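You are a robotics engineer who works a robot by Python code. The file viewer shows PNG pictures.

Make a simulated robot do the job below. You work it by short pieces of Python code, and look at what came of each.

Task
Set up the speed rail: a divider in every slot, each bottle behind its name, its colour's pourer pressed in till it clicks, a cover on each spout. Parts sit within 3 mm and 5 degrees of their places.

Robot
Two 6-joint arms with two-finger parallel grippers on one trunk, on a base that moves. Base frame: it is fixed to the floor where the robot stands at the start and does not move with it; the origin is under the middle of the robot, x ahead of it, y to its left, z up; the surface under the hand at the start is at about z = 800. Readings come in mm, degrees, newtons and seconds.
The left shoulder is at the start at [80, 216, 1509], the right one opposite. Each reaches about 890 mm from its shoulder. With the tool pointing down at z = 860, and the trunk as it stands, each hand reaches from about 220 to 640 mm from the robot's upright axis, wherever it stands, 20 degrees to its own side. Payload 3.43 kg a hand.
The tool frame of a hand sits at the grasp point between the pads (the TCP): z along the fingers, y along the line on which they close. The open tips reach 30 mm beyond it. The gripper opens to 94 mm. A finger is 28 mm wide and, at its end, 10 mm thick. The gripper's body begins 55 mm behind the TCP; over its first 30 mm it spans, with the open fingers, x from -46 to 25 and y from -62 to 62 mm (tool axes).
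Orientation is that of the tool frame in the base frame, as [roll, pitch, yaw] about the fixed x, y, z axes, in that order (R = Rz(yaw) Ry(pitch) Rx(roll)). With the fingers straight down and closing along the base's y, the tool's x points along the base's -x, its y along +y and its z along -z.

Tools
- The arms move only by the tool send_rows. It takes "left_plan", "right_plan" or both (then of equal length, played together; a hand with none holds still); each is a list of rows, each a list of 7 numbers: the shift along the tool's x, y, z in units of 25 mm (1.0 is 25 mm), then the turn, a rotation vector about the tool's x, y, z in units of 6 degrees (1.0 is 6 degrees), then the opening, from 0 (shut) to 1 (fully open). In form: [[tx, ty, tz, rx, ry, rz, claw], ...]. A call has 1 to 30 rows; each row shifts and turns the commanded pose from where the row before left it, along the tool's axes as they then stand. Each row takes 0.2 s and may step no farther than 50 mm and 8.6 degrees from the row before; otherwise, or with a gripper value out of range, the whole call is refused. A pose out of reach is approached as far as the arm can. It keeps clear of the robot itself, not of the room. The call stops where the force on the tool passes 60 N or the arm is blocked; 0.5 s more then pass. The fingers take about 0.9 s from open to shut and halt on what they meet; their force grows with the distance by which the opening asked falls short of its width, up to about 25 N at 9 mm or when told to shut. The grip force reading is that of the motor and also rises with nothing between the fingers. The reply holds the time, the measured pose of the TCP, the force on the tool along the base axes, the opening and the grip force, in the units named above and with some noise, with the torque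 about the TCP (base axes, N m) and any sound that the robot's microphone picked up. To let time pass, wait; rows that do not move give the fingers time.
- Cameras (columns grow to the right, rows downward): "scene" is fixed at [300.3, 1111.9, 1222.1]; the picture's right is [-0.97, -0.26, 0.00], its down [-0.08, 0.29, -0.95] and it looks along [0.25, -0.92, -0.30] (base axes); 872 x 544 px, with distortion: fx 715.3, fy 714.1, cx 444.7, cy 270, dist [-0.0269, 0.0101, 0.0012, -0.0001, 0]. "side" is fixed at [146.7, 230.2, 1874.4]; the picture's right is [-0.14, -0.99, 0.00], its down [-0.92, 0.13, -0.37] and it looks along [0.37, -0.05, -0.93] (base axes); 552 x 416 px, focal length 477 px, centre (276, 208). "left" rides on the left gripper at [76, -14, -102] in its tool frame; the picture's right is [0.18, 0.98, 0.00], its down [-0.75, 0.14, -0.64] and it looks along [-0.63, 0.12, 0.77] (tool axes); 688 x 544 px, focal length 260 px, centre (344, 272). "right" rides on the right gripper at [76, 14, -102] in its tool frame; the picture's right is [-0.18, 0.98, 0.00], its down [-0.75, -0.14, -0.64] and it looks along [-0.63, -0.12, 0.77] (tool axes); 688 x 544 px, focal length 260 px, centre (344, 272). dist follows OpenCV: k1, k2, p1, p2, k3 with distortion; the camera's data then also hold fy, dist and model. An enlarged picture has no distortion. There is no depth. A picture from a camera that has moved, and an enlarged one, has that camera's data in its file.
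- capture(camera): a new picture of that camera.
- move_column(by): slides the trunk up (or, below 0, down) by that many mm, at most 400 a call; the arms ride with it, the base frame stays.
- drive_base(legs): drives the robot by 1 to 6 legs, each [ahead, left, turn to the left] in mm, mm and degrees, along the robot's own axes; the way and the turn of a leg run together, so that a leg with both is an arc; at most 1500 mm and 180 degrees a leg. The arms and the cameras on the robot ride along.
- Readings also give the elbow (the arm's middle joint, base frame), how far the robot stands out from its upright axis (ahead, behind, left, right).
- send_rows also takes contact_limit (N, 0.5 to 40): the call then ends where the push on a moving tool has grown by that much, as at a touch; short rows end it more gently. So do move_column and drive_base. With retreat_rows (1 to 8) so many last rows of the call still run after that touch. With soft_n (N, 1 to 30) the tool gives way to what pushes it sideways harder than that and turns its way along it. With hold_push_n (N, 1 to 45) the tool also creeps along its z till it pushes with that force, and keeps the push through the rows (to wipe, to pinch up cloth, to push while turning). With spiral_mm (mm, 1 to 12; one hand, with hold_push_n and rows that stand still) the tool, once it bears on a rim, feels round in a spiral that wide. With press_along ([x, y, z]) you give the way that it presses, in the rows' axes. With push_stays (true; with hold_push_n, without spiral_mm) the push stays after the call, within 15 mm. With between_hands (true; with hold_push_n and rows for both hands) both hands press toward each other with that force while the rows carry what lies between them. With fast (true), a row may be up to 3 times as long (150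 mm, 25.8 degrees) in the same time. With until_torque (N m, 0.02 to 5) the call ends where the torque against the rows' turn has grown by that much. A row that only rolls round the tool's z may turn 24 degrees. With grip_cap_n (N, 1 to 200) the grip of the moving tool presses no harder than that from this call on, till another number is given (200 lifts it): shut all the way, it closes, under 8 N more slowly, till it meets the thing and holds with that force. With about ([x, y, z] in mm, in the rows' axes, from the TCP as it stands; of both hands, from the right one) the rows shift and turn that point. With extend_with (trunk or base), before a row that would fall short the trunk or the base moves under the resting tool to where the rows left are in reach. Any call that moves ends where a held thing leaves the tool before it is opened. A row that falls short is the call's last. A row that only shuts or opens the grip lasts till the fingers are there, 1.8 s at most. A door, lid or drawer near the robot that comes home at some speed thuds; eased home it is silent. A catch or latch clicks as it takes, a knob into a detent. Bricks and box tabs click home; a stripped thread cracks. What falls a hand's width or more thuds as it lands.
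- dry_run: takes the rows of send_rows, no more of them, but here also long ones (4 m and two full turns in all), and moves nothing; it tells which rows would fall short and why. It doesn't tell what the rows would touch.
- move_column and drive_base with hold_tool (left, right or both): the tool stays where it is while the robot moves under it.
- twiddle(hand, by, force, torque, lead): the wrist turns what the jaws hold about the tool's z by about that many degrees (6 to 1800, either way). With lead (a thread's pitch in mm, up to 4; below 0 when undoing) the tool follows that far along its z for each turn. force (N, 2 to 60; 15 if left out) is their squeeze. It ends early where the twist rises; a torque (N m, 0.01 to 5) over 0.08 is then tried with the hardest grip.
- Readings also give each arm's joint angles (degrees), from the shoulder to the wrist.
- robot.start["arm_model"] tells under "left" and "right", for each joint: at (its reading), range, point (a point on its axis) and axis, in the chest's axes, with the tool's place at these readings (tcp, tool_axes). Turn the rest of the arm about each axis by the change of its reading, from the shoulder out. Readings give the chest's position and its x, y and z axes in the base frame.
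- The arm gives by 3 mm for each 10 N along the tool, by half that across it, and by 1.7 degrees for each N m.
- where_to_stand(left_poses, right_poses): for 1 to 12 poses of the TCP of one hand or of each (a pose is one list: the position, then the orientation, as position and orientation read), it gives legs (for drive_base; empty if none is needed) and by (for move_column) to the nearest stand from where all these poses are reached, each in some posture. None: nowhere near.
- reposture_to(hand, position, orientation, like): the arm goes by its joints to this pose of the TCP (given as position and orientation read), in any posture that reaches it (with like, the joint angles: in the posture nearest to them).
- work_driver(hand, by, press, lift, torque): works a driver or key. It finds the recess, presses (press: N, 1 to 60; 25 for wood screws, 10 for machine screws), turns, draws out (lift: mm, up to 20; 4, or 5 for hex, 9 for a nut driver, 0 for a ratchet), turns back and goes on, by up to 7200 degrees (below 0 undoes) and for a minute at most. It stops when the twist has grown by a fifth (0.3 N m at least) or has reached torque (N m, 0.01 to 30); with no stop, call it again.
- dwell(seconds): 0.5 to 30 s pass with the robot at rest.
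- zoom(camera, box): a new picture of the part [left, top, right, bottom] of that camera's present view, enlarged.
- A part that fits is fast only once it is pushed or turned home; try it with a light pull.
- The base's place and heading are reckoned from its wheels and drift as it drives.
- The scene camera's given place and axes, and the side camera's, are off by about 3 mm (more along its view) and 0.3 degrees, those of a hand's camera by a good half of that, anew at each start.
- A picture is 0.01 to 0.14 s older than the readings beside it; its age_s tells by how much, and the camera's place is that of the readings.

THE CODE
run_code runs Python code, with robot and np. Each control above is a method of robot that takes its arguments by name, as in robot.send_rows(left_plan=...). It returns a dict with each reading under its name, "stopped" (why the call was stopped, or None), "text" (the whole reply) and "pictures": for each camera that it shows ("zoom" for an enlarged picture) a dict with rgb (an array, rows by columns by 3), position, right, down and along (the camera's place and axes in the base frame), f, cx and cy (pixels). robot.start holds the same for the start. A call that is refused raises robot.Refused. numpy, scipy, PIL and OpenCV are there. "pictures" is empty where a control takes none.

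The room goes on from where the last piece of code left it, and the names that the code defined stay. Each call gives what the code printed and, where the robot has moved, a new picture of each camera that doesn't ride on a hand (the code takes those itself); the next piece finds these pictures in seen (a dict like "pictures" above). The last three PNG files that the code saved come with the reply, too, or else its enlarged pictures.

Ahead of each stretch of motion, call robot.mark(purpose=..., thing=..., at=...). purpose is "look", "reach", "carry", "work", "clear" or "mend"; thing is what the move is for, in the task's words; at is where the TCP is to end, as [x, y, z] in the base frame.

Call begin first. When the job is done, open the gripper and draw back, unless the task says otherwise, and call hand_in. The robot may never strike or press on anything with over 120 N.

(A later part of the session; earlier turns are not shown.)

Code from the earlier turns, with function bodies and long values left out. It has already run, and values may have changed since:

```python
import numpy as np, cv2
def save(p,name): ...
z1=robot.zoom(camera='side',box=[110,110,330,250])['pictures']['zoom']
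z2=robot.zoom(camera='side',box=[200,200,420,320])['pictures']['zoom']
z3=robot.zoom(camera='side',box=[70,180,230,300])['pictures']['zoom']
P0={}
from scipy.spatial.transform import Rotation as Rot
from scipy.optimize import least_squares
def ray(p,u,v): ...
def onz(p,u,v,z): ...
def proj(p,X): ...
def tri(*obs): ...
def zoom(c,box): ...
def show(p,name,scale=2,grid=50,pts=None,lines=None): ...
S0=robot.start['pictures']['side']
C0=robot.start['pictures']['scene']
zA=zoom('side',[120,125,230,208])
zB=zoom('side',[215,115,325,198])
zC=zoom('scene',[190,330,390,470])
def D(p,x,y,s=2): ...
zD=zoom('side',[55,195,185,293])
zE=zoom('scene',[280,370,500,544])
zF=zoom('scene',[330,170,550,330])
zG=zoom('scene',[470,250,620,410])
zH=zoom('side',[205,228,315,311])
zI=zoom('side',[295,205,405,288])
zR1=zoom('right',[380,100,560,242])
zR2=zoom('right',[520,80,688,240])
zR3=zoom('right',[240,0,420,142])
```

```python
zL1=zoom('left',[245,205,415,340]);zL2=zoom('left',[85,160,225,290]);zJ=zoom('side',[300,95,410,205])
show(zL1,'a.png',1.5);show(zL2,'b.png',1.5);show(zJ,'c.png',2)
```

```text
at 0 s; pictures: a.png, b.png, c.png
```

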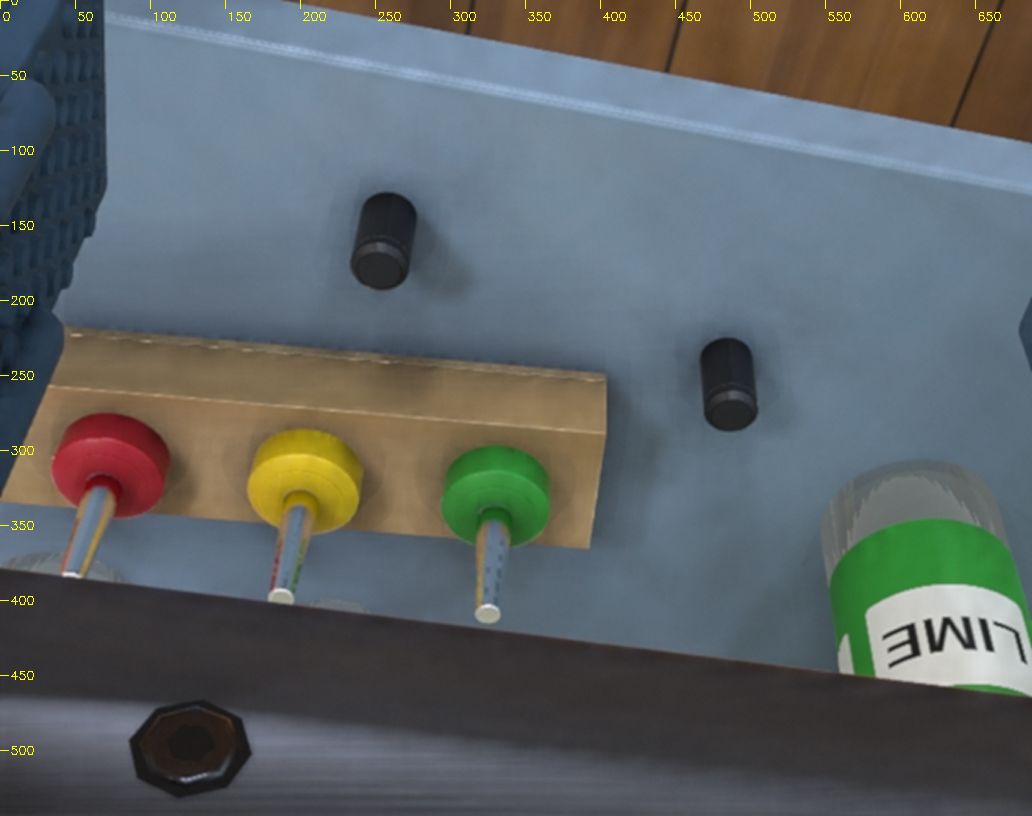

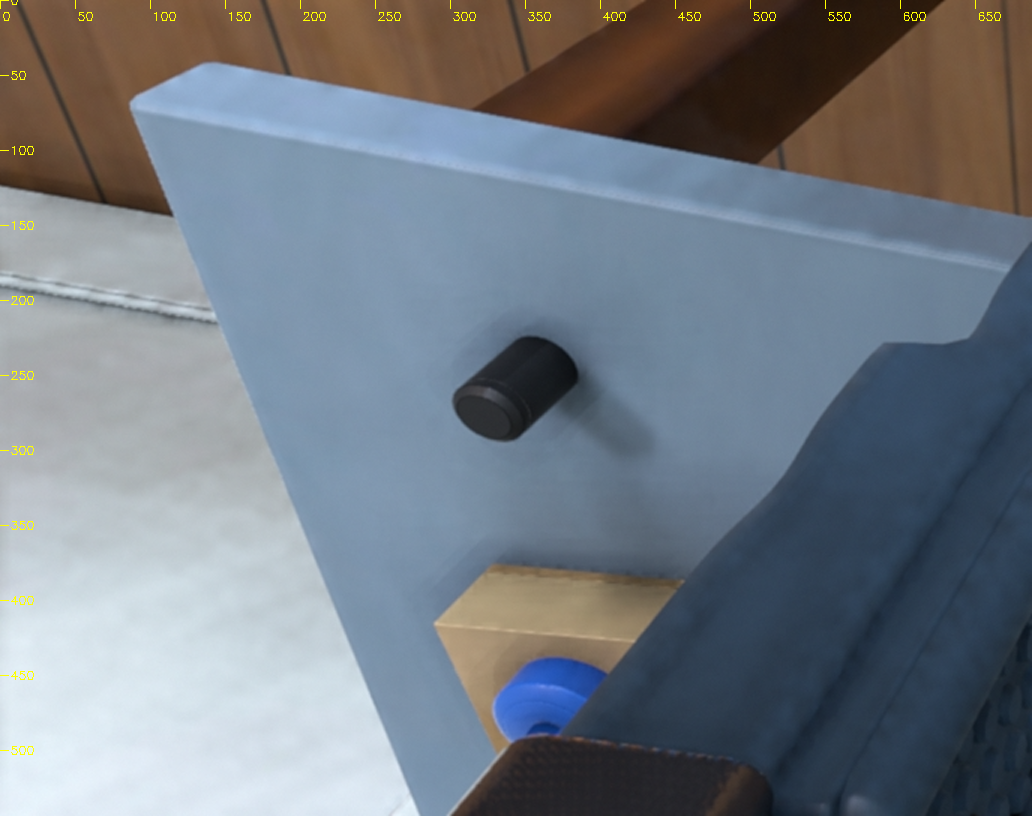

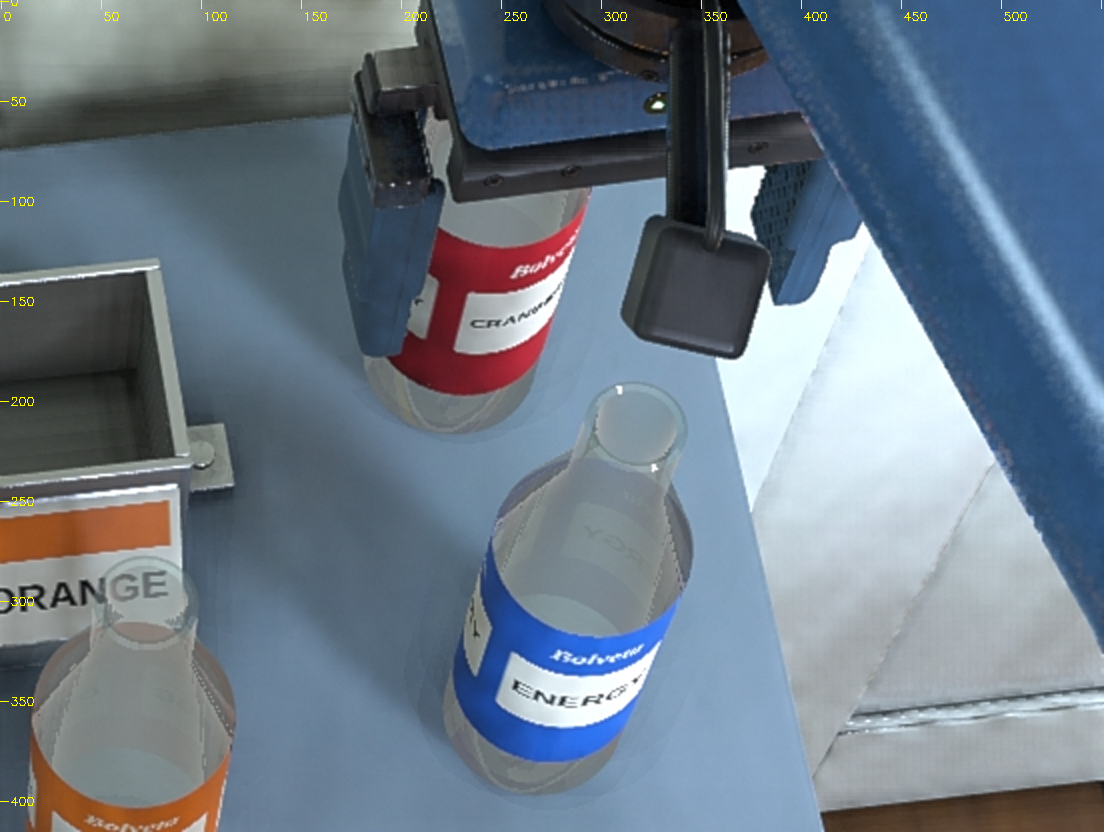

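```python
for p in (zA,zB,zD,zH,zI,zJ,S0,z1,z2,z3): p['cam']='side'
for p in (zC,zE,zF,zG,C0): p['cam']='scene'
for p in (zR1,zR2,zR3,P0['right']): p['cam']='right'
for p in (zL1,zL2,P0['left']): p['cam']='left'
OBS={}
def add(p,s,**k):
    for n,(x,y) in k.items(): OBS.setdefault(n,[]).append(D(p,x,y,s))
add(zB,2,yTR=(328,525),pTL=(356,521),pTR=(613,494),oTL=(640,491),oTR=(897,463),oBR=(899,521),oBL=(645,549),pBR=(617,552),yBR=(334,583),yTL=(70,552),yBL=(78,611),screwR=(940,402),railFR=(883,143),c4=(75,135))
add(zR1,1.5,oTR=(179,452),oBR=(169,395),oTL=(443,411),oBL=(429,354),pTR=(472,406),pBR=(459,349),pTL=(749,363),yTR=(779,358),yBR=(761,301),screwR=(73,541),railFR=(160,768),c4=(800,750))
add(zR2,1.5,yTR=(154,420),yBR=(138,369),yTL=(409,380),yBL=(391,330),bTR=(439,376),bBR=(418,325),bTL=(704,334),bBL=(681,284),gTR=(734,330),gBR=(709,279),gTL=(1011,287),gBL=(983,236),c4=(173,769))
add(zA,2,gTL=(444,514),gTR=(707,487),gBL=(455,573),bTL=(734,483),bTR=(995,456),bBR=(1002,513),rTL=(153,547),rTR=(416,518),rBR=(429,576),rBL=(168,605),railFL=(104,225),railNL=(106,507),foot=(204,742))
add(zC,1.5,rTL=(521,414),rTR=(678,275),rBR=(723,341),rBL=(569,484),gTL=(694,261),gTR=(829,141),gBR=(871,203),gBL=(738,325),bTL=(843,129),bTR=(962,25),bBR=(999,83),bBL=(884,190),railFL=(123,307),railNL=(479,359),foot=(660,704))
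add(zF,1.5,railFR=(204,528))
add(zG,1.5,sg=(455,372),sy=(478,297),sr=(499,230),so=(518,168),sp=(535,113),sb=(551,63),c1=(559,685),c2=(742,529),c3=(821,240),kNL=(531,614),kNR=(625,189),kFR=(485,181))
add(zH,2,sg=(402,234),sy=(656,180),sr=(908,128),c1=(158,504),c2=(645,578),kNL=(307,426),kFL=(267,228))
add(zI,2,so=(256,306),sp=(504,255),sb=(749,203),c3=(798,654),kNR=(863,349),kFR=(803,159))
add(zL1,1.5,sg=(487,613),sy=(281,596),c1=(730,413),c2=(380,270),kNL=(605,434),kFL=(589,548))
add(zL2,1.5,c3=(486,416),kNR=(434,624))
add(zR3,1.5,sb=(254,22),kFR=(204,281))
add(zD,2,d1a=(430,70),d2a=(392,194),d3a=(354,322),d4a=(315,453),d5a=(276,586),d1b=(675,100),d2b=(640,226),d3b=(605,354),d4b=(569,484),d5b=(532,618))
add(zE,1.5,d1a=(227,153),d2a=(357,196),d3a=(493,240),d4a=(638,288),d5a=(791,340),d1b=(427,36),d2b=(552,74),d3b=(684,113),d4b=(822,153),d5b=(967,197))
CAMS=['side','scene','left','right']
corr={c:np.zeros(6) for c in CAMS}
def fix(p,cr=None):
    if p.get('fixed'): return p
    c=(cr or corr)[p['cam']]
    Rm=np.stack([p['right'],p['down'],p['along']],1)
    U,_,Vt=np.linalg.svd(Rm);Rm=U@Vt
    q=dict(p);q['position']=p['position']+Rm@c[:3]
    R2=Rm@Rot.from_rotvec(np.radians(c[3:])).as_matrix()
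    q['right'],q['down'],q['along']=R2.T;q['fixed']=True
    return q
SAMEZ=[['sg','sy','sr','so','sp','sb'],['c1','c2','c3','c4'],['kNL','kNR','kFR','kFL'],['railFL','railNL','railFR'],['rTL','rTR','gTL','gTR','bTL','bTR','yTL','yTR','pTL','pTR','oTL','oTR'],['d%d%s'%(i,a) for i in range(1,6) for a in 'ab']]
KNOWN={}
def bundle(verbose=True):
    global corr,PT
    names=[n for n in OBS if len(OBS[n])>=2]
    X0=np.array([tri(*[(fix(p),u,v) for p,u,v in OBS[n]])[0] for n in names])
    pics={}
    for n in names:
        for p,u,v in OBS[n]: pics[id(p)]=p
    def res(x,detail=False):
        cr={c:x[6*i:6*i+6] for i,c in enumerate(CAMS)}
        X=dict(zip(names,x[24:].reshape(-1,3)))
        fp={k:fix(p,cr) for k,p in pics.items()}
        r=[];det={}
        for n in names:
            for p,u,v in OBS[n]:
                q=fp[id(p)];d=X[n]-q['position'];zc=d@q['along']
                e=(proj(q,X[n])[0]-[u,v])*zc/q['f']
                r+=list(e/0.3);det.setdefault(n,[]).append((p['cam'],round(float(np.linalg.norm(e)),2)))
        for c in CAMS:
            s=np.array([2,2,4,.2,.2,.2]) if c in('side','scene') else np.array([1.1,1.1,2,.11,.11,.11])
            r+=list(cr[c]/s)
        for g in SAMEZ:
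            zz=np.array([X[n][2] for n in g if n in X]);r+=list((zz-zz.mean())/0.3)
        for n,(Xk,s) in KNOWN.items():
            r+=list((X[n]-Xk)/np.array(s))
        return (X,det) if detail else np.array(r)
    x0=np.r_[np.concatenate([corr[c] for c in CAMS]),X0.ravel()]
    s=least_squares(res,x0,loss='soft_l1',f_scale=2)
    corr={c:s.x[6*i:6*i+6] for i,c in enumerate(CAMS)}
    PT,det=res(s.x,True)
    for c in CAMS: print(c,np.round(corr[c],2))
    if verbose:
        for n in names: print(n,np.round(PT[n],1),det[n])
bundle()
```

```text
side [ 0.66 -0.64  3.27 -0.03  0.02  0.12]
scene [-2.54  1.54  0.89  0.17 -0.18  0.01]
left [ 0.47  0.86 -3.64 -0.05 -0.01  0.06]
right [-0.65 -1.03 -0.16 -0.05  0.1  -0.27]
yTR [666.1 223.5 854.5] [('side', 0.04), ('right', 0.02), ('right', 0.05)]
pTL [666.  216.9 854.6] [('side', 0.11), ('right', 0.08)]
pTR [664.6 155.3 854.5] [('side', 0.1), ('right', 0.09)]
oTL [664.6 148.7 854.5] [('side', 0.17), ('right', 0.15)]
oTR [663.1  87.2 854.6] [('side', 0.09), ('right', 0.09)]
oBR [653.7  87.4 842.3] [('side', 0.06), ('right', 0.06)]
oBL [655.7 148.9 841. ] [('side', 0.02), ('right', 0.02)]
pBR [655.6 155.7 841.4] [('side', 0.03), ('right', 0.03)]
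yBR [657.2 223.9 841.2] [('side', 0.01), ('right', 0.02), ('right', 0.01)]
yTL [667.5 284.9 854.6] [('side', 0.11), ('right', 0.1)]
yBL [658.6 285.3 841.7] [('side', 0.23), ('right', 0.22)]
screwR [703.8  66.5 804.5] [('side', 0.04), ('right', 0.04)]
railFR [741.8  78.1 869. ] [('side', 0.26), ('right', 0.06), ('scene', 0.3)]
c4 [799.3 273.4 824.6] [('side', 0.4), ('right', 0.32), ('right', 0.11)]
bTR [667.6 291.7 854.6] [('right', 0.27), ('side', 0.29), ('scene', 0.08)]
bBR [658.9 292.1 841.3] [('right', 0.08), ('side', 0.08), ('scene', 0.08)]
bTL [669.2 353.2 854.5] [('right', 0.18), ('side', 0.09), ('scene', 0.14)]
bBL [660.3 353.6 841.5] [('right', 0.17), ('scene', 0.17)]
gTR [669.3 359.8 854.6] [('right', 0.14), ('side', 0.33), ('scene', 0.26)]
gBR [660.4 360.2 841.3] [('right', 0.15), ('scene', 0.15)]
gTL [670.8 421.4 854.5] [('right', 0.09), ('side', 0.05), ('scene', 0.03)]
gBL [661.9 421.8 841.5] [('right', 0.25), ('side', 0.42), ('scene', 0.2)]
rTL [672.2 489.6 854.5] [('side', 0.17), ('scene', 0.17)]
rTR [670.9 428.  854.5] [('side', 0.14), ('scene', 0.12)]
rBR [661.9 428.4 841.3] [('side', 0.03), ('scene', 0.03)]
rBL [663.2 490.  841.4] [('side', 0.15), ('scene', 0.15)]
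railFL [751.7 494.7 868.9] [('side', 0.19), ('scene', 0.16)]
railNL [676.3 496.3 868.9] [('side', 0.2), ('scene', 0.22)]
foot [646.  493.2 799.3] [('side', 0.06), ('scene', 0.06)]
sg [453.5 253.5 878.3] [('scene', 0.17), ('side', 0.34), ('left', 0.24)]
sy [457.6 197.5 878.2] [('scene', 0.22), ('side', 0.19), ('left', 0.26)]
sr [461.6 141.7 878.2] [('scene', 0.17), ('side', 0.18)]
so [465.6  85.6 878.4] [('scene', 0.22), ('side', 0.17)]
sp [469.6  29.5 878.3] [('scene', 0.27), ('side', 0.27)]
sb [473.7 -26.3 878.3] [('scene', 0.06), ('side', 0.17), ('right', 0.14)]
c1 [415.2 316.1 824.8] [('scene', 0.28), ('side', 0.19), ('left', 0.28)]
c2 [383.1 211.3 824.8] [('scene', 0.19), ('side', 0.23), ('left', 0.19)]
c3 [383.9 -27.8 824.7] [('scene', 0.35), ('side', 0.4), ('left', 0.08)]
kNL [427.9 281.4 826.5] [('scene', 0.04), ('side', 0.14), ('left', 0.12)]
kNR [452.  -57.9 826.5] [('scene', 0.13), ('side', 0.07), ('left', 0.21)]
kFR [499.2 -54.6 826.4] [('scene', 0.16), ('side', 0.21), ('right', 0.19)]
kFL [474.9 285.3 826.5] [('side', 0.06), ('left', 0.06)]
d1a [603.9 547.2 891.4] [('side', 0.07), ('scene', 0.13)]
d2a [570.2 557.2 891.4] [('side', 0.13), ('scene', 0.16)]
d3a [536.5 567.1 891.5] [('side', 0.16), ('scene', 0.32)]
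d4a [502.7 577.  891.4] [('side', 0.16), ('scene', 0.29)]
d5a [469.1 586.7 891.3] [('side', 0.02), ('scene', 0.03)]
d1b [586.2 484.  891.1] [('side', 0.17), ('scene', 0.23)]
d2b [552.3 494.2 891. ] [('side', 0.1), ('scene', 0.22)]
d3b [518.6 504.  891. ] [('side', 0.15), ('scene', 0.28)]
d4b [485.  513.9 891.1] [('side', 0.27), ('scene', 0.32)]
d5b [451.4 523.8 891. ] [('side', 0.37), ('scene', 0.47)]
at 0 s; pictures: none, as the robot has not moved
```

```python
def Z(p,x,y,z,s=2):
    _,u,v=D(p,x,y,s);return onz(fix(p),u,v,z)
def T(*o): return tri(*[(fix(p),u,v) for p,u,v in o])
np.set_printoptions(precision=1,suppress=True)
zt=868.9
ribsF=[(zA,389,218),(zA,425,214),(zA,675,187),(zA,711,184),(zA,960,157),(zA,996,154),(zB,291,227),(zB,326,224),(zB,573,197),(zB,608,194)]
ribsN=[(zA,396,452),(zA,434,448),(zA,688,421),(zA,726,417),(zA,979,390),(zA,1016,386),(zB,316,458),(zB,352,455),(zB,602,428),(zB,640,424)]
F=np.array([Z(p,x,y,zt) for p,x,y in ribsF]);N=np.array([Z(p,x,y,zt) for p,x,y in ribsN])
print(F);print(N)
Fc=(F[::2]+F[1::2])/2;Nc=(N[::2]+N[1::2])/2
SL=(Fc+Nc)/2;print('slots',SL, np.linalg.norm(np.diff(SL,axis=0),axis=1))
print('rib check',T(D(zB,291,227),D(zR1,736,672,1.5)),T(D(zB,326,224),D(zR1,701,676,1.5)),T(D(zB,316,458),D(zR1,803,425,1.5)),T(D(zA,389,218),D(zC,375,150,1.5)),T(D(zA,389,218),D(zC,348,168,1.5)))
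print('inner corners',Z(zA,123,238,zt),Z(zA,125,491,zt),Z(zB,865,158,zt),Z(zB,904,403,zt))
print('floor corners',T(D(zB,852,288),D(zR1,180,636,1.5)))
# bottles: mouth centres
B={}
B['lemon']=T(D(zA,706,591),D(zF,419,401,1.5))
B['berry']=T(D(zB,414,628),D(zF,603,270,1.5))
B['orange']=T(D(zB,865,598),D(zF,713,199,1.5))
B['energy']=T(D(zJ,635,427),D(zF,724,102,1.5))
B['lime']=T(D(zD,976,347),D(zF,813,494,1.5))
for k in B:print(k,B[k])
print('cran', Z(zF,340,82,B['lime'][0][2],1.5))
for n,(p,x0,x1,y,s,X) in dict(neck=(zF,357,481,401,1.5,B['lemon'][0]),body=(zF,302,550,700,1.5,B['lemon'][0]),cover=(zG,527,593,700,1.5,PT['c1']),pourer=(zG,417,535,440,1.5,PT['sy']),tip=(zG,441,470,372,1.5,PT['sg']),spbase=(zG,434,473,505,1.5,PT['sg'])).items():
    q=fix(p);print(n,(x1-x0)/s/q['f']*((X-q['position'])@q['along']))
```

```text
[[743.7 427.3 868.9]
 [743.5 418.8 868.9]
 [742.4 359.2 868.9]
 [742.  350.6 868.9]
 [740.8 291.  868.9]
 [740.4 282.3 868.9]
 [739.4 222.8 868.9]
 [739.  214.4 868.9]
 [737.9 154.5 868.9]
 [737.5 146.1 868.9]]
[[681.2 428.9 868.9]
 [680.9 420.  868.9]
 [679.5 360.8 868.9]
 [679.3 351.9 868.9]
 [677.9 292.5 868.9]
 [677.7 283.8 868.9]
 [676.6 224.3 868.9]
 [676.2 215.8 868.9]
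 [674.9 156.5 868.9]
 [674.7 147.5 868.9]]
slots [[712.3 423.8 868.9]
 [710.8 355.6 868.9]
 [709.2 287.4 868.9]
 [707.8 219.3 868.9]
 [706.3 151.1 868.9]] [68.2 68.2 68.1 68.2]
rib check (array([739.6, 222.8, 868.7]), [0.1, 0.1]) (array([739.3, 214.4, 868.6]), [0.1, 0.1]) (array([676.8, 224.3, 868.7]), [0.0, 0.0]) (array([739.6, 426. , 873.5]), [1.2, 1.2]) (array([743.9, 427.4, 868.9]), [0.2, 0.2])
inner corners [747.3 490.3 868.9] [680.  491.9 868.9] [738.6  83.1 868.9] [671.3  84.8 868.9]
floor corners (array([717.6,  88.6, 844. ]), [0.1, 0.1])
lemon (array([574.1, 343.5, 994.5]), [0.1, 0.1])
berry (array([568.9, 209.9, 995. ]), [0.1, 0.1])
orange (array([562.6, 118.2, 995. ]), [0.1, 0.1])
energy (array([596.1, -23.7, 995.3]), [0.0, 0.0])
lime (array([469.3, 391.2, 994.4]), [0.0, 0.0])
cran [731.1 -29.6 994.4]
neck 28.69060756020388
body 57.38121512040776
cover 15.928305123922344
pourer 31.846412481555895
tip 7.407573688638152
spbase 9.961909443340964
at 0 s; pictures: none, as the robot has not moved
```

```python
def zoom(c,box):
    p=robot.zoom(camera=c,box=[int(b) for b in box])['pictures']['zoom'];p['cam']=c;return p
zK=zoom('scene',[600,0,872,240]);zM=zoom('side',[190,290,470,416]);zN=zoom('side',[0,60,300,400])
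Lp=np.array(robot.start['left_position'])
def Rof(o): return Rot.from_euler('xyz',o,degrees=True).as_matrix()
RL=Rof(robot.start['left_orientation'])
pts=[Lp+RL@np.array(v) for v in [(0,0,0),(0,47,30),(14,47,30),(-14,47,30),(76,-14,-102),(25,62,-55),(-46,62,-55),(0,0,-205)]]
show(fix(zK),'a.png',1.5,pts=pts);show(zM,'b.png');show(zN,'c.png')
```

```text
at 0 s; pictures: a.png, b.png, c.png
```

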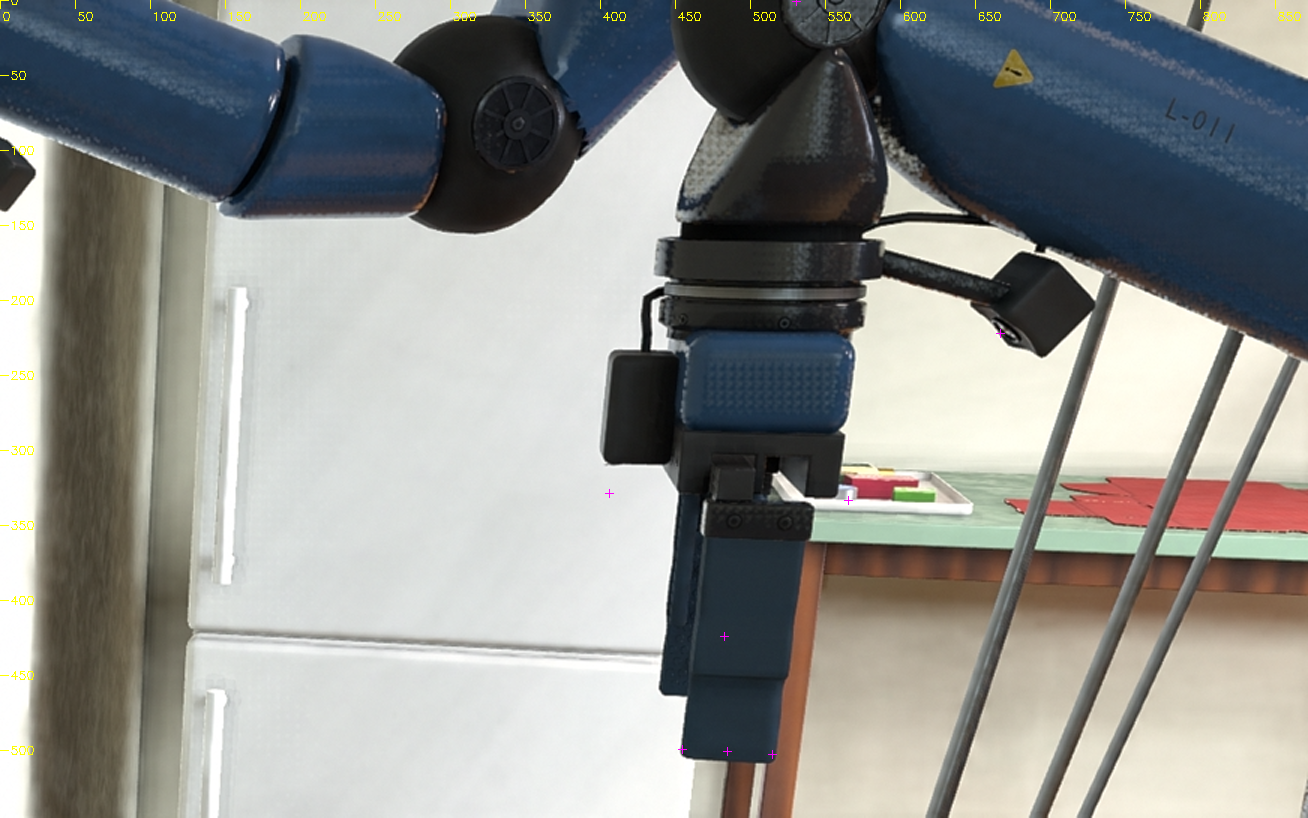

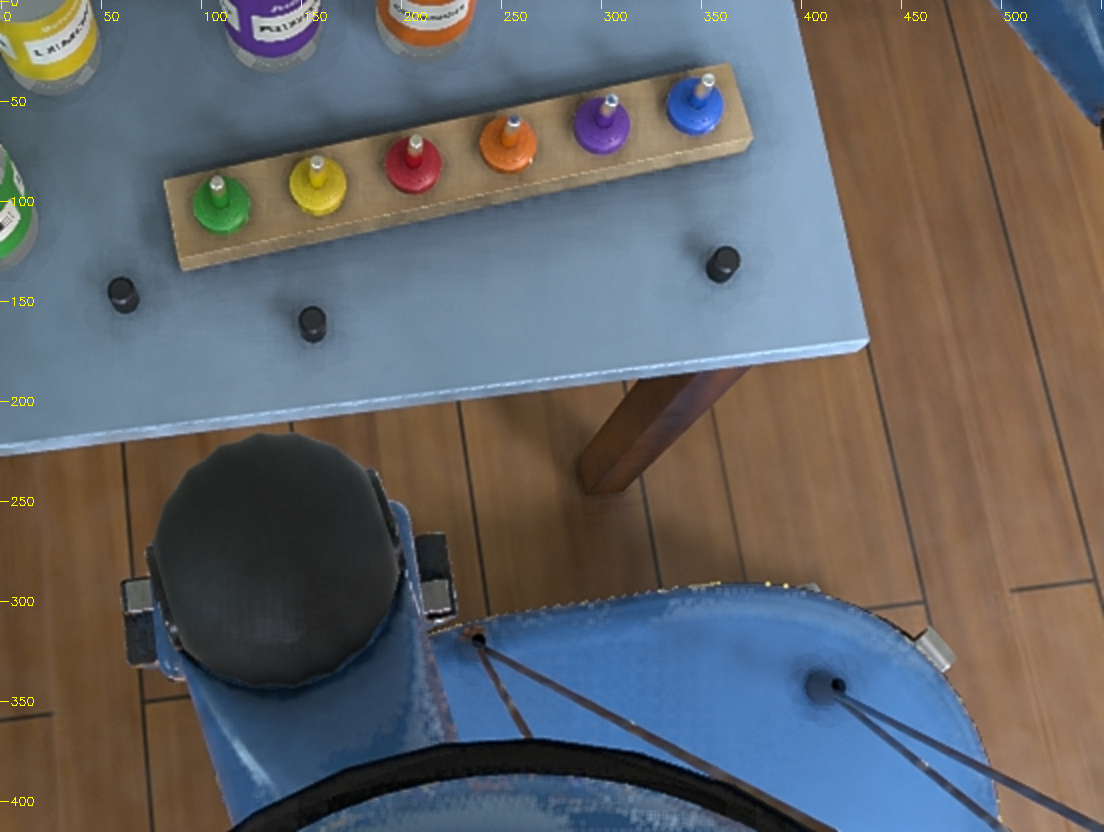

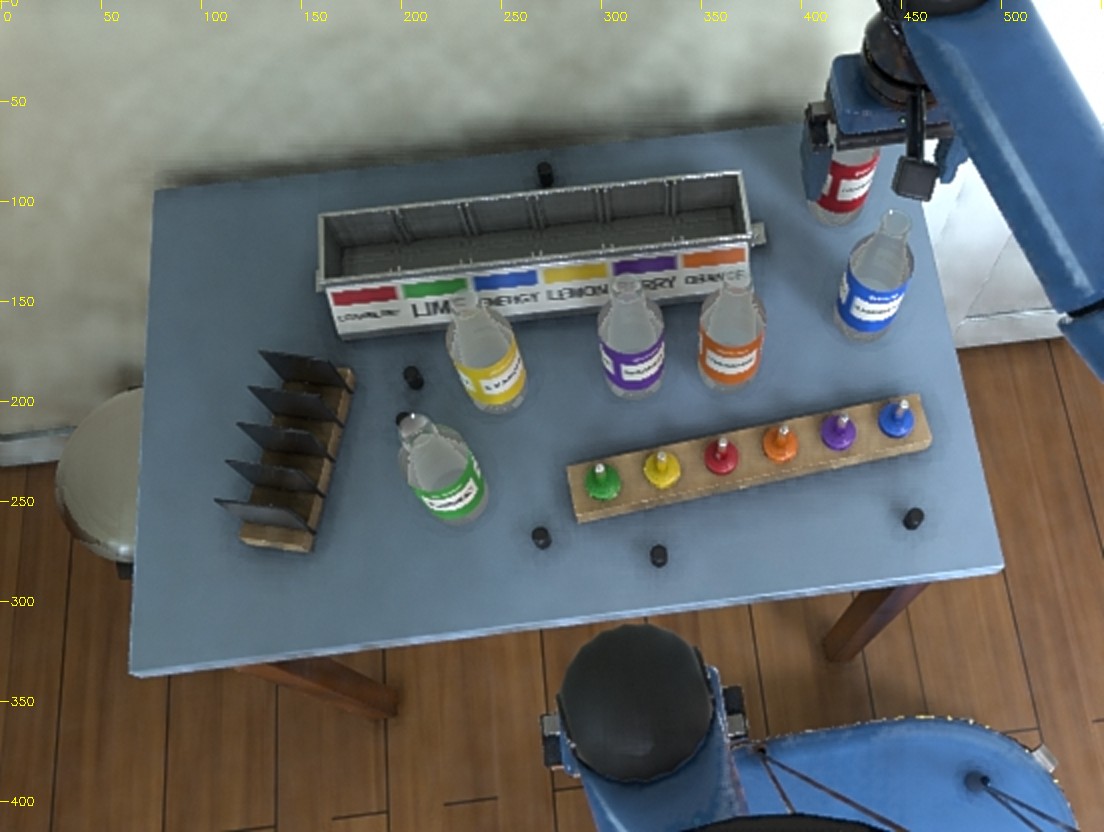

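```python
ZT=799.5
print('table',Z(zN,155,190,ZT),Z(zN,130,672,ZT),Z(zN,1003,567,ZT),Z(zN,800,124,ZT))
print('baseboard floor',Z(zN,0,468,0),Z(zN,52,463,0),'top',[Z(zN,0,436,h) for h in (80,100,120)])
print('door floor',Z(zN,960,348,0),Z(zN,1060,338,0))
print('legs',Z(zN,398,716,0),Z(zN,375,720,0),Z(zN,398,692,0),Z(zN,828,661,0),Z(zN,850,660,0),Z(zN,822,640,0))
print('base front',[Z(zM,740,583,h) for h in (150,200,250)],[Z(zM,480,625,h) for h in (150,200,250)])
print('cable anchor',T(D(zM,837,686),(P0['left'],189,24)),T(D(zM,478,640),(P0['left'],296,85)))
print('c5,c6',Z(zD,960,145,824.7),Z(zD,934,305,824.7))
zO=zoom('scene',[270,250,400,345]);zP=zoom('side',[125,132,217,201]);zQ=zoom('side',[82,195,174,264])
show(zO,'a.png',1.5);show(zP,'b.png');show(zQ,'c.png')
```

```text
table [847.3 683.4 799.5] [349.3 694.5 799.5] [ 330.3 -102.2  799.5] [830.7  -3.7 799.5]
baseboard floor [ 866.5 1266.2    0. ] [ 863.  1180.8    0. ] top [array([ 890.6, 1225.7,   80. ]), array([ 882.4, 1214.6,  100. ]), array([ 874.1, 1203.5,  120. ])]
door floor [ 850.1 -369.6    0. ] [ 843.7 -546.5   -0. ]
legs [373.3 630.4   0. ] [372.4 665.8   0. ] [409.2 628.5   0. ] [360.4 -41.4   0. ] [357.  -75.8   0. ] [393.5 -38.2   0. ]
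base front [array([ 247.9, -140.2,  150. ]), array([ 245. , -129.5,  200. ]), array([ 242.1, -118.7,  250. ])] [array([245.7,  92.1, 150. ]), array([242.9,  96.1, 200. ]), array([240.1, 100.1, 250. ])]
cable anchor (array([ 149.3, -181. ,  242.6]), [2.9, 2.9]) (array([227.6, 100.9, 234.6]), [2.5, 2.5])
c5,c6 [591.2 423.3 824.7] [545.1 433.1 824.7]
at 0 s; pictures: a.png, b.png, c.png
```

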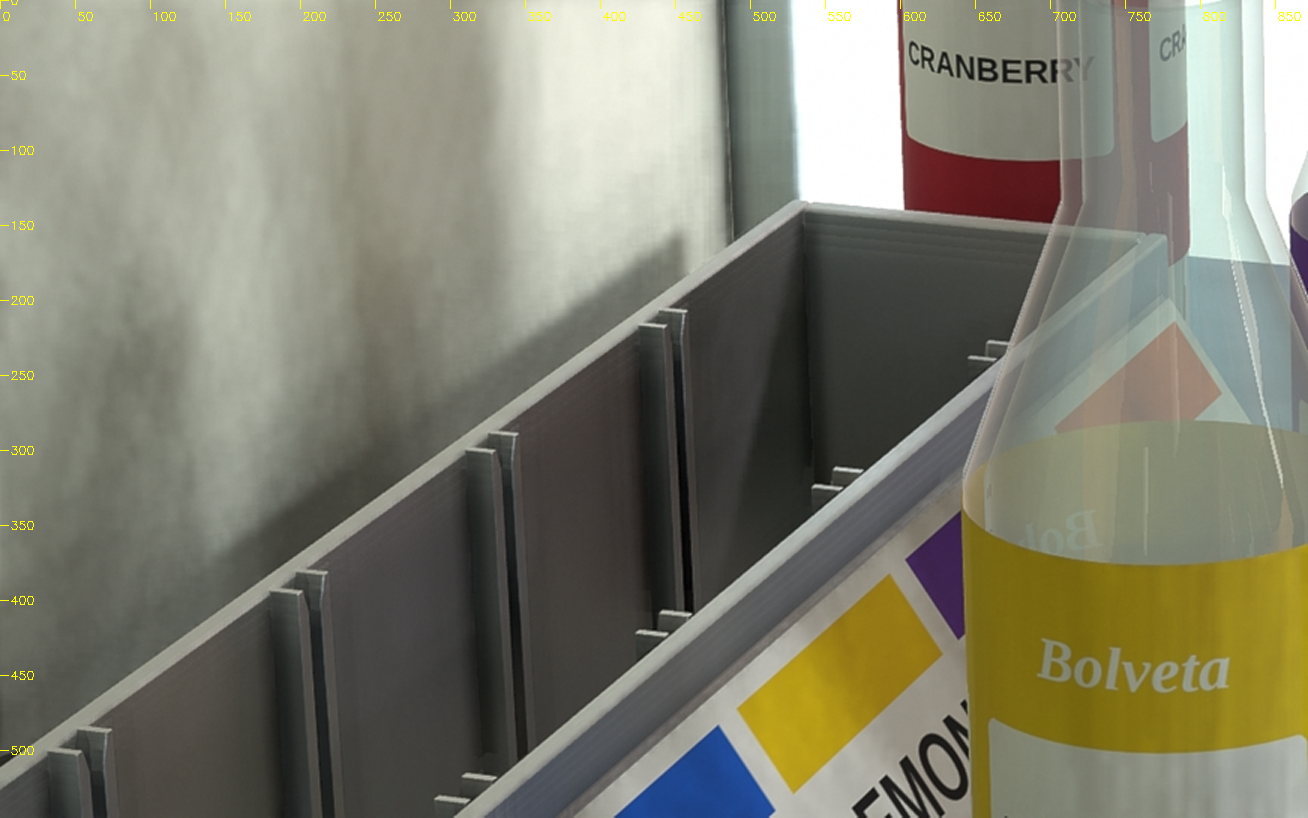

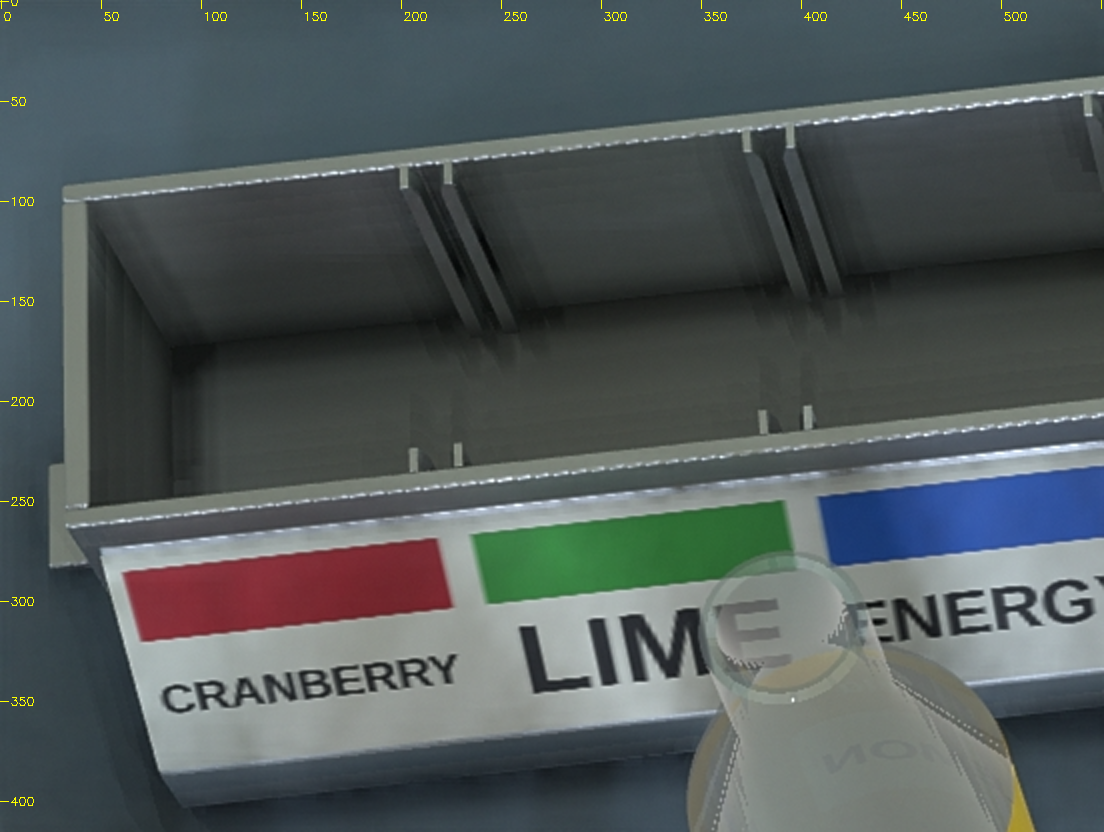

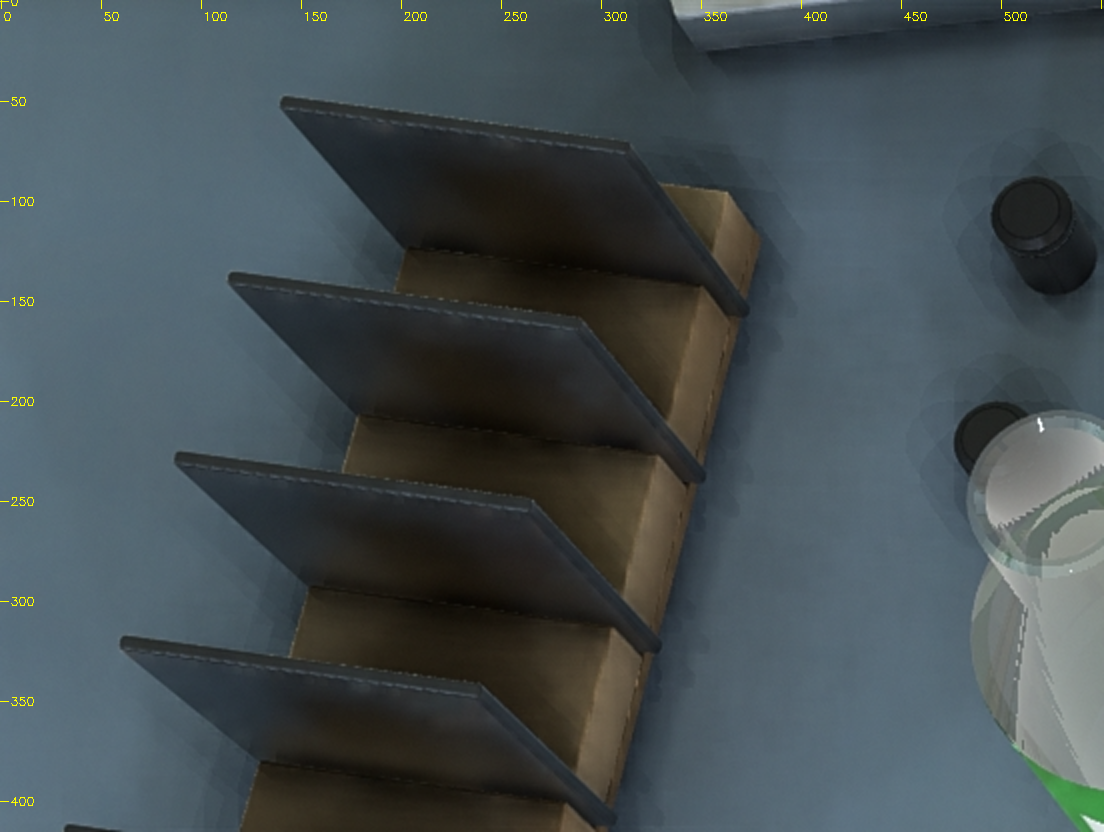

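```python
print([tuple(np.round(Z(zM,x,y,220)[:2])) for x,y in [(480,625),(740,583),(810,586),(870,612),(935,628),(955,655),(975,720),(995,790)]])
AM=robot.start['arm_model']
def fk(h,q,chest):
    m=AM[h];Rr=np.eye(3);t=np.zeros(3);pts=[]
    for i in range(7):
        a=np.array(m['axis'][i],float);p=np.array(m['point'][i],float)
        pts.append(Rr@p+t)
        if np.linalg.norm(a)<.5: continue
        Ri=Rot.from_rotvec(a/np.linalg.norm(a)*np.radians(q[i]-m['at'][i])).as_matrix()
        t=Rr@(p-Ri@p)+t;Rr=Rr@Ri
    Rt=Rot.from_matrix(np.array(m['tool_axes']).T).as_matrix()
    return Rr@np.array(m['tcp'])+t+chest,Rr@Rt,np.array(pts)+chest
IDX=[0,1,3,4,5,6]
def ik(h,p,R,chest,q0=None):
    m=AM[h];rg=np.array(m['range'])[IDX];rg[2,0]=13
    q=np.array(q0 if q0 is not None else m['at'],float)
    def f(x):
        q[IDX]=x;pp,RR,_=fk(h,q,chest)
        return np.r_[pp-p,Rot.from_matrix(RR.T@R).as_rotvec()*200]
    s=least_squares(f,np.clip(q[IDX],rg[:,0]+.01,rg[:,1]-.01),bounds=(rg[:,0],rg[:,1]),xtol=1e-5,ftol=1e-6,max_nfev=40)
    q[IDX]=s.x
    return q.copy(),float(np.linalg.norm(s.fun))
RD=np.diag([-1.,1,-1])
def Rz(a): return Rot.from_euler('z',a,degrees=True).as_matrix()
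def Ry(a): return Rot.from_euler('y',a,degrees=True).as_matrix()
def ori(yaw,lean=0): return Rz(yaw)@Ry(-lean)@RD
print(ori(0,20)[:,2])
RA=np.degrees(np.arctan2(SL[0,0]-SL[4,0],SL[0,1]-SL[4,1]));RYAW=-RA;print('rail yaw',RYAW)
pitchv=(SL[4]-SL[0])/4;mid=SL.mean(0)
COMP=np.array([mid+pitchv*(i-2.5) for i in range(6)]);print(COMP)
for bx,by in [(105,170),(110,200),(120,230)]:
    print('base',bx,by)
    for tz,h,n,p,R in [(-150,'right','c4',(799,273,838),ori(0,18)),(-190,'right','c4',(799,273,838),ori(0,18)),(-190,'right','c4',(799,273,838),ori(15,18)),(-220,'right','c4',(799,273,838),ori(10,15)),
        (-60,'left','slot5',(706,151,896),ori(-1.3)),(-60,'left','slot1',(712,424,985),ori(-1.3)),(-60,'left','d5',(460,555,940),ori(74)),(-60,'left','d1',(595,515,980),ori(74)),
        (-60,'left','cran',(731,-30,997),ori(-35,28)),(-60,'left','comp2',(711,390,1105),ori(0,28)),(-60,'left','lime',(469,391,1030),ori(0,28)),
        (-15,'left','blue',(474,-26,858),ori(0)),(-15,'left','p6',(705,117,1030),ori(0)),(-15,'left','cv2',(711,390,1090),ori(0)),(-15,'left','c2',(383,211,838),ori(0))]:
        q,e=ik(h,np.array(p,float),R,np.array([bx,by,1509+tz]),[0,30,0,70,0,-100,0]);print('  ',tz,h,n,np.round(q),round(e,1),np.round(fk(h,q,np.array([bx,by,1509+tz]))[2][3]))
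```

```text
[(np.float64(242.0), np.float64(98.0)), (np.float64(244.0), np.float64(-125.0)), (np.float64(233.0), np.float64(-183.0)), (np.float64(205.0), np.float64(-228.0)), (np.float64(185.0), np.float64(-279.0)), (np.float64(162.0), np.float64(-290.0)), (np.float64(110.0), np.float64(-293.0)), (np.float64(56.0), np.float64(-294.0))]
[ 0.3  0.  -0.9]
rail yaw -1.2743019898086398
[[713.1 457.8 868.9]
 [711.6 389.7 868.9]
 [710.  321.5 868.9]
 [708.5 253.4 868.9]
 [707.  185.2 868.9]
 [705.5 117.1 868.9]]
base 105 170
   -150 right c4 [-30.  56.   0.  13. -11. -50.  35.] 25.1 [ 463.  114. 1187.]
   -190 right c4 [-30.  59.   0.  13. -11. -55.  35.] 10.8 [ 471.  119. 1166.]
   -190 right c4 [-29.  59.   0.  13.  -5. -54.  16.] 6.5 [ 475.  113. 1166.]
   -220 right c4 [-29.  62.   0.  13.  -5. -60.  21.] 4.3 [ 481.  117. 1153.]
   -60 left slot5 [-24.  42.   0.  36.   0. -78.  23.] 0.0 [ 430.  275. 1203.]
   -60 left slot1 [   4.   30.    0.   74.    0. -103.   -5.] 0.0 [ 395.  401. 1152.]
   -60 left d5 [  32.   -4.    0.  112.   -0. -107.   42.] 0.0 [ 193.  390. 1085.]
   -60 left d1 [  18.   13.    0.   98.    0. -111.   56.] 0.0 [ 300.  422. 1105.]
   -60 left cran [-38.  42.   0.  49.  -1. -64.   3.] 0.0 [ 400.  220. 1206.]
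   -60 left comp2 [   1.   20.    0.  108.    0. -100.   -0.] 0.0 [ 341.  387. 1120.]
   -60 left lime [  2. -24.   0. 140.   1. -88.  -1.] 0.0 [  72.  382. 1103.]
   -15 left blue [-55.  30.   0.  41.   0. -71.  55.] 0.0 [ 308.  211. 1199.]
   -15 left p6 [-27.  41.   0.  54.   0. -95.  27.] 0.0 [ 421.  264. 1245.]
   -15 left cv2 [   0.   31.    0.   82.    0. -113.   -0.] 0.0 [ 405.  387. 1204.]
   -15 left c2 [-41. -13.   0.  93.   0. -80.  41.] 0.0 [ 153.  414. 1132.]
base 110 200
   -150 right c4 [-28.  56.   0.  13. -10. -51.  33.] 11.6 [ 473.  134. 1185.]
   -190 right c4 [-28.  54.   0.  24.  -9. -62.  31.] 0.0 [ 468.  131. 1136.]
   -190 right c4 [-26.  51.   0.  31.  -4. -64.  13.] 0.0 [ 462.  119. 1118.]
   -220 right c4 [-27.  52.   0.  33.  -4. -71.  18.] 0.0 [ 466.  123. 1097.]
   -60 left slot5 [-27.  45.   0.  29.   0. -75.  26.] 0.0 [ 442.  286. 1220.]
   -60 left slot1 [   1.   28.    0.   76.    0. -104.   -2.] 0.0 [ 395.  419. 1148.]
   -60 left d5 [  27.   -7.    0.  115.    0. -107.   47.] 0.0 [ 181.  411. 1085.]
   -60 left d1 [  14.   12.    0.  100.    0. -112.   60.] 0.0 [ 295.  441. 1101.]
   -60 left cran [-40.  47.   0.  41.  -3. -60.   6.] 0.0 [ 411.  229. 1228.]
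   -60 left comp2 [  -3.   19.    0.  109.   -2. -100.    3.] 0.0 [ 343.  406. 1119.]
   -60 left lime [ -8. -25.   0. 141.  -4. -88.   7.] 0.0 [  74.  431. 1104.]
   -15 left blue [-57.  39.   0.  26.   0. -64.  57.] 0.0 [ 328.  201. 1234.]
   -15 left p6 [-30.  44.   0.  49.   0. -93.  30.] 0.0 [ 429.  277. 1257.]
   -15 left cv2 [  -3.   31.    0.   83.    0. -114.    3.] 0.0 [ 406.  405. 1201.]
   -15 left c2 [-47. -10.   0.  91.   0. -81.  47.] 0.0 [ 172.  434. 1131.]
base 120 230
   -150 right c4 [-26.  49.   0.  27.  -9. -60.  29.] 0.0 [ 467.  143. 1148.]
   -190 right c4 [-26.  44.   0.  43.  -8. -71.  27.] 0.0 [ 452.  136. 1086.]
   -190 right c4 [-24.  43.   0.  46.  -3. -71.  10.] 0.0 [ 449.  127. 1079.]
   -220 right c4 [-25.  45.   0.  48.  -4. -78.  15.] 0.0 [ 457.  131. 1059.]
   -60 left slot5 [-30.  49.   0.  23.   0. -71.  29.] 0.0 [ 456.  296. 1238.]
   -60 left slot1 [  -2.   27.    0.   78.    0. -105.    1.] 0.0 [ 396.  437. 1142.]
   -60 left d5 [  23.  -11.    0.  118.    0. -107.   51.] 0.0 [ 170.  433. 1086.]
   -60 left d1 [  10.    9.    0.  103.    0. -113.   64.] 0.0 [ 292.  462. 1097.]
   -60 left cran [-43.  51.   0.  32.  -4. -56.  10.] 0.0 [ 424.  237. 1252.]
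   -60 left comp2 [  -8.   18.    0.  111.   -4. -101.    6.] 0.0 [ 346.  426. 1116.]
   -60 left lime [-18. -25.   0. 141.  -8. -89.  16.] 0.0 [  85.  482. 1105.]
   -15 left blue [-60.  45.   0.  13.   0. -57.  60.] 8.9 [ 342.  200. 1266.]
   -15 left p6 [-33.  46.   0.  45.   0. -91.  33.] 0.0 [ 438.  290. 1267.]
   -15 left cv2 [  -6.   29.    0.   85.    0. -115.    6.] 0.0 [ 409.  423. 1197.]
   -15 left c2 [-52.  -7.   0.  88.   0. -81.  52.] 0.0 [ 194.  453. 1130.]
at 0 s; pictures: none, as the robot has not moved
```

```python
robot.mark(purpose='reach',thing='cover behind the rail',at=[799,273,838])
last=robot.drive_base(legs=[[115,217,0]])
print(last['text'])
def cap(c):
    p=robot.capture(camera=c)['pictures'][c];p['cam']=c;return p
pr=cap('right');pl=cap('left')
show(pr,'a.png',1.5);show(pl,'b.png',1.5)
```

```text
t: 2.0
left_position: [321.6, 448.8, 1069.1]
left_orientation: [179.8, 0.1, -179.9]
left_ft_force: [-0.1, 0.8, 0.2]
left_wrist_torque: [0.02, 0.01, 0.02]
left_width: 94.1
left_gripper_force: 0.0
left_joint angles: [10.6, -34.8, 0.0, 146.5, 0.0, -111.7, -10.6]
left_elbow: [19.0, 396.2, 1190.8]
right_position: [705.6, 214.8, 1109.4]
right_orientation: [179.8, 0.1, 179.9]
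right_ft_force: [-0.1, -0.3, 0.5]
right_wrist_torque: [0.06, 0.04, 0.01]
right_width: 93.9
right_gripper_force: 0.0
right_joint angles: [-23.4, 37.2, 0.0, 72.4, 0.0, -109.5, 23.4]
right_elbow: [419.7, 92.9, 1243.6]
trunk travel left (down, up): [-840.0, 0.0]
robot x, y, heading: [111.3, 214.3, -0.2]
stands out: [642.0, 409.0, 371.0, 371.0]
chest position: [110.6, 207.1, 1508.2]
chest axes: [[1.0, -0.0002, 0.0017], [0.0002, 1.0, 0.0034], [-0.0017, -0.0034, 1.0]]
at 2 s; pictures: scene, side, a.png, b.png
```

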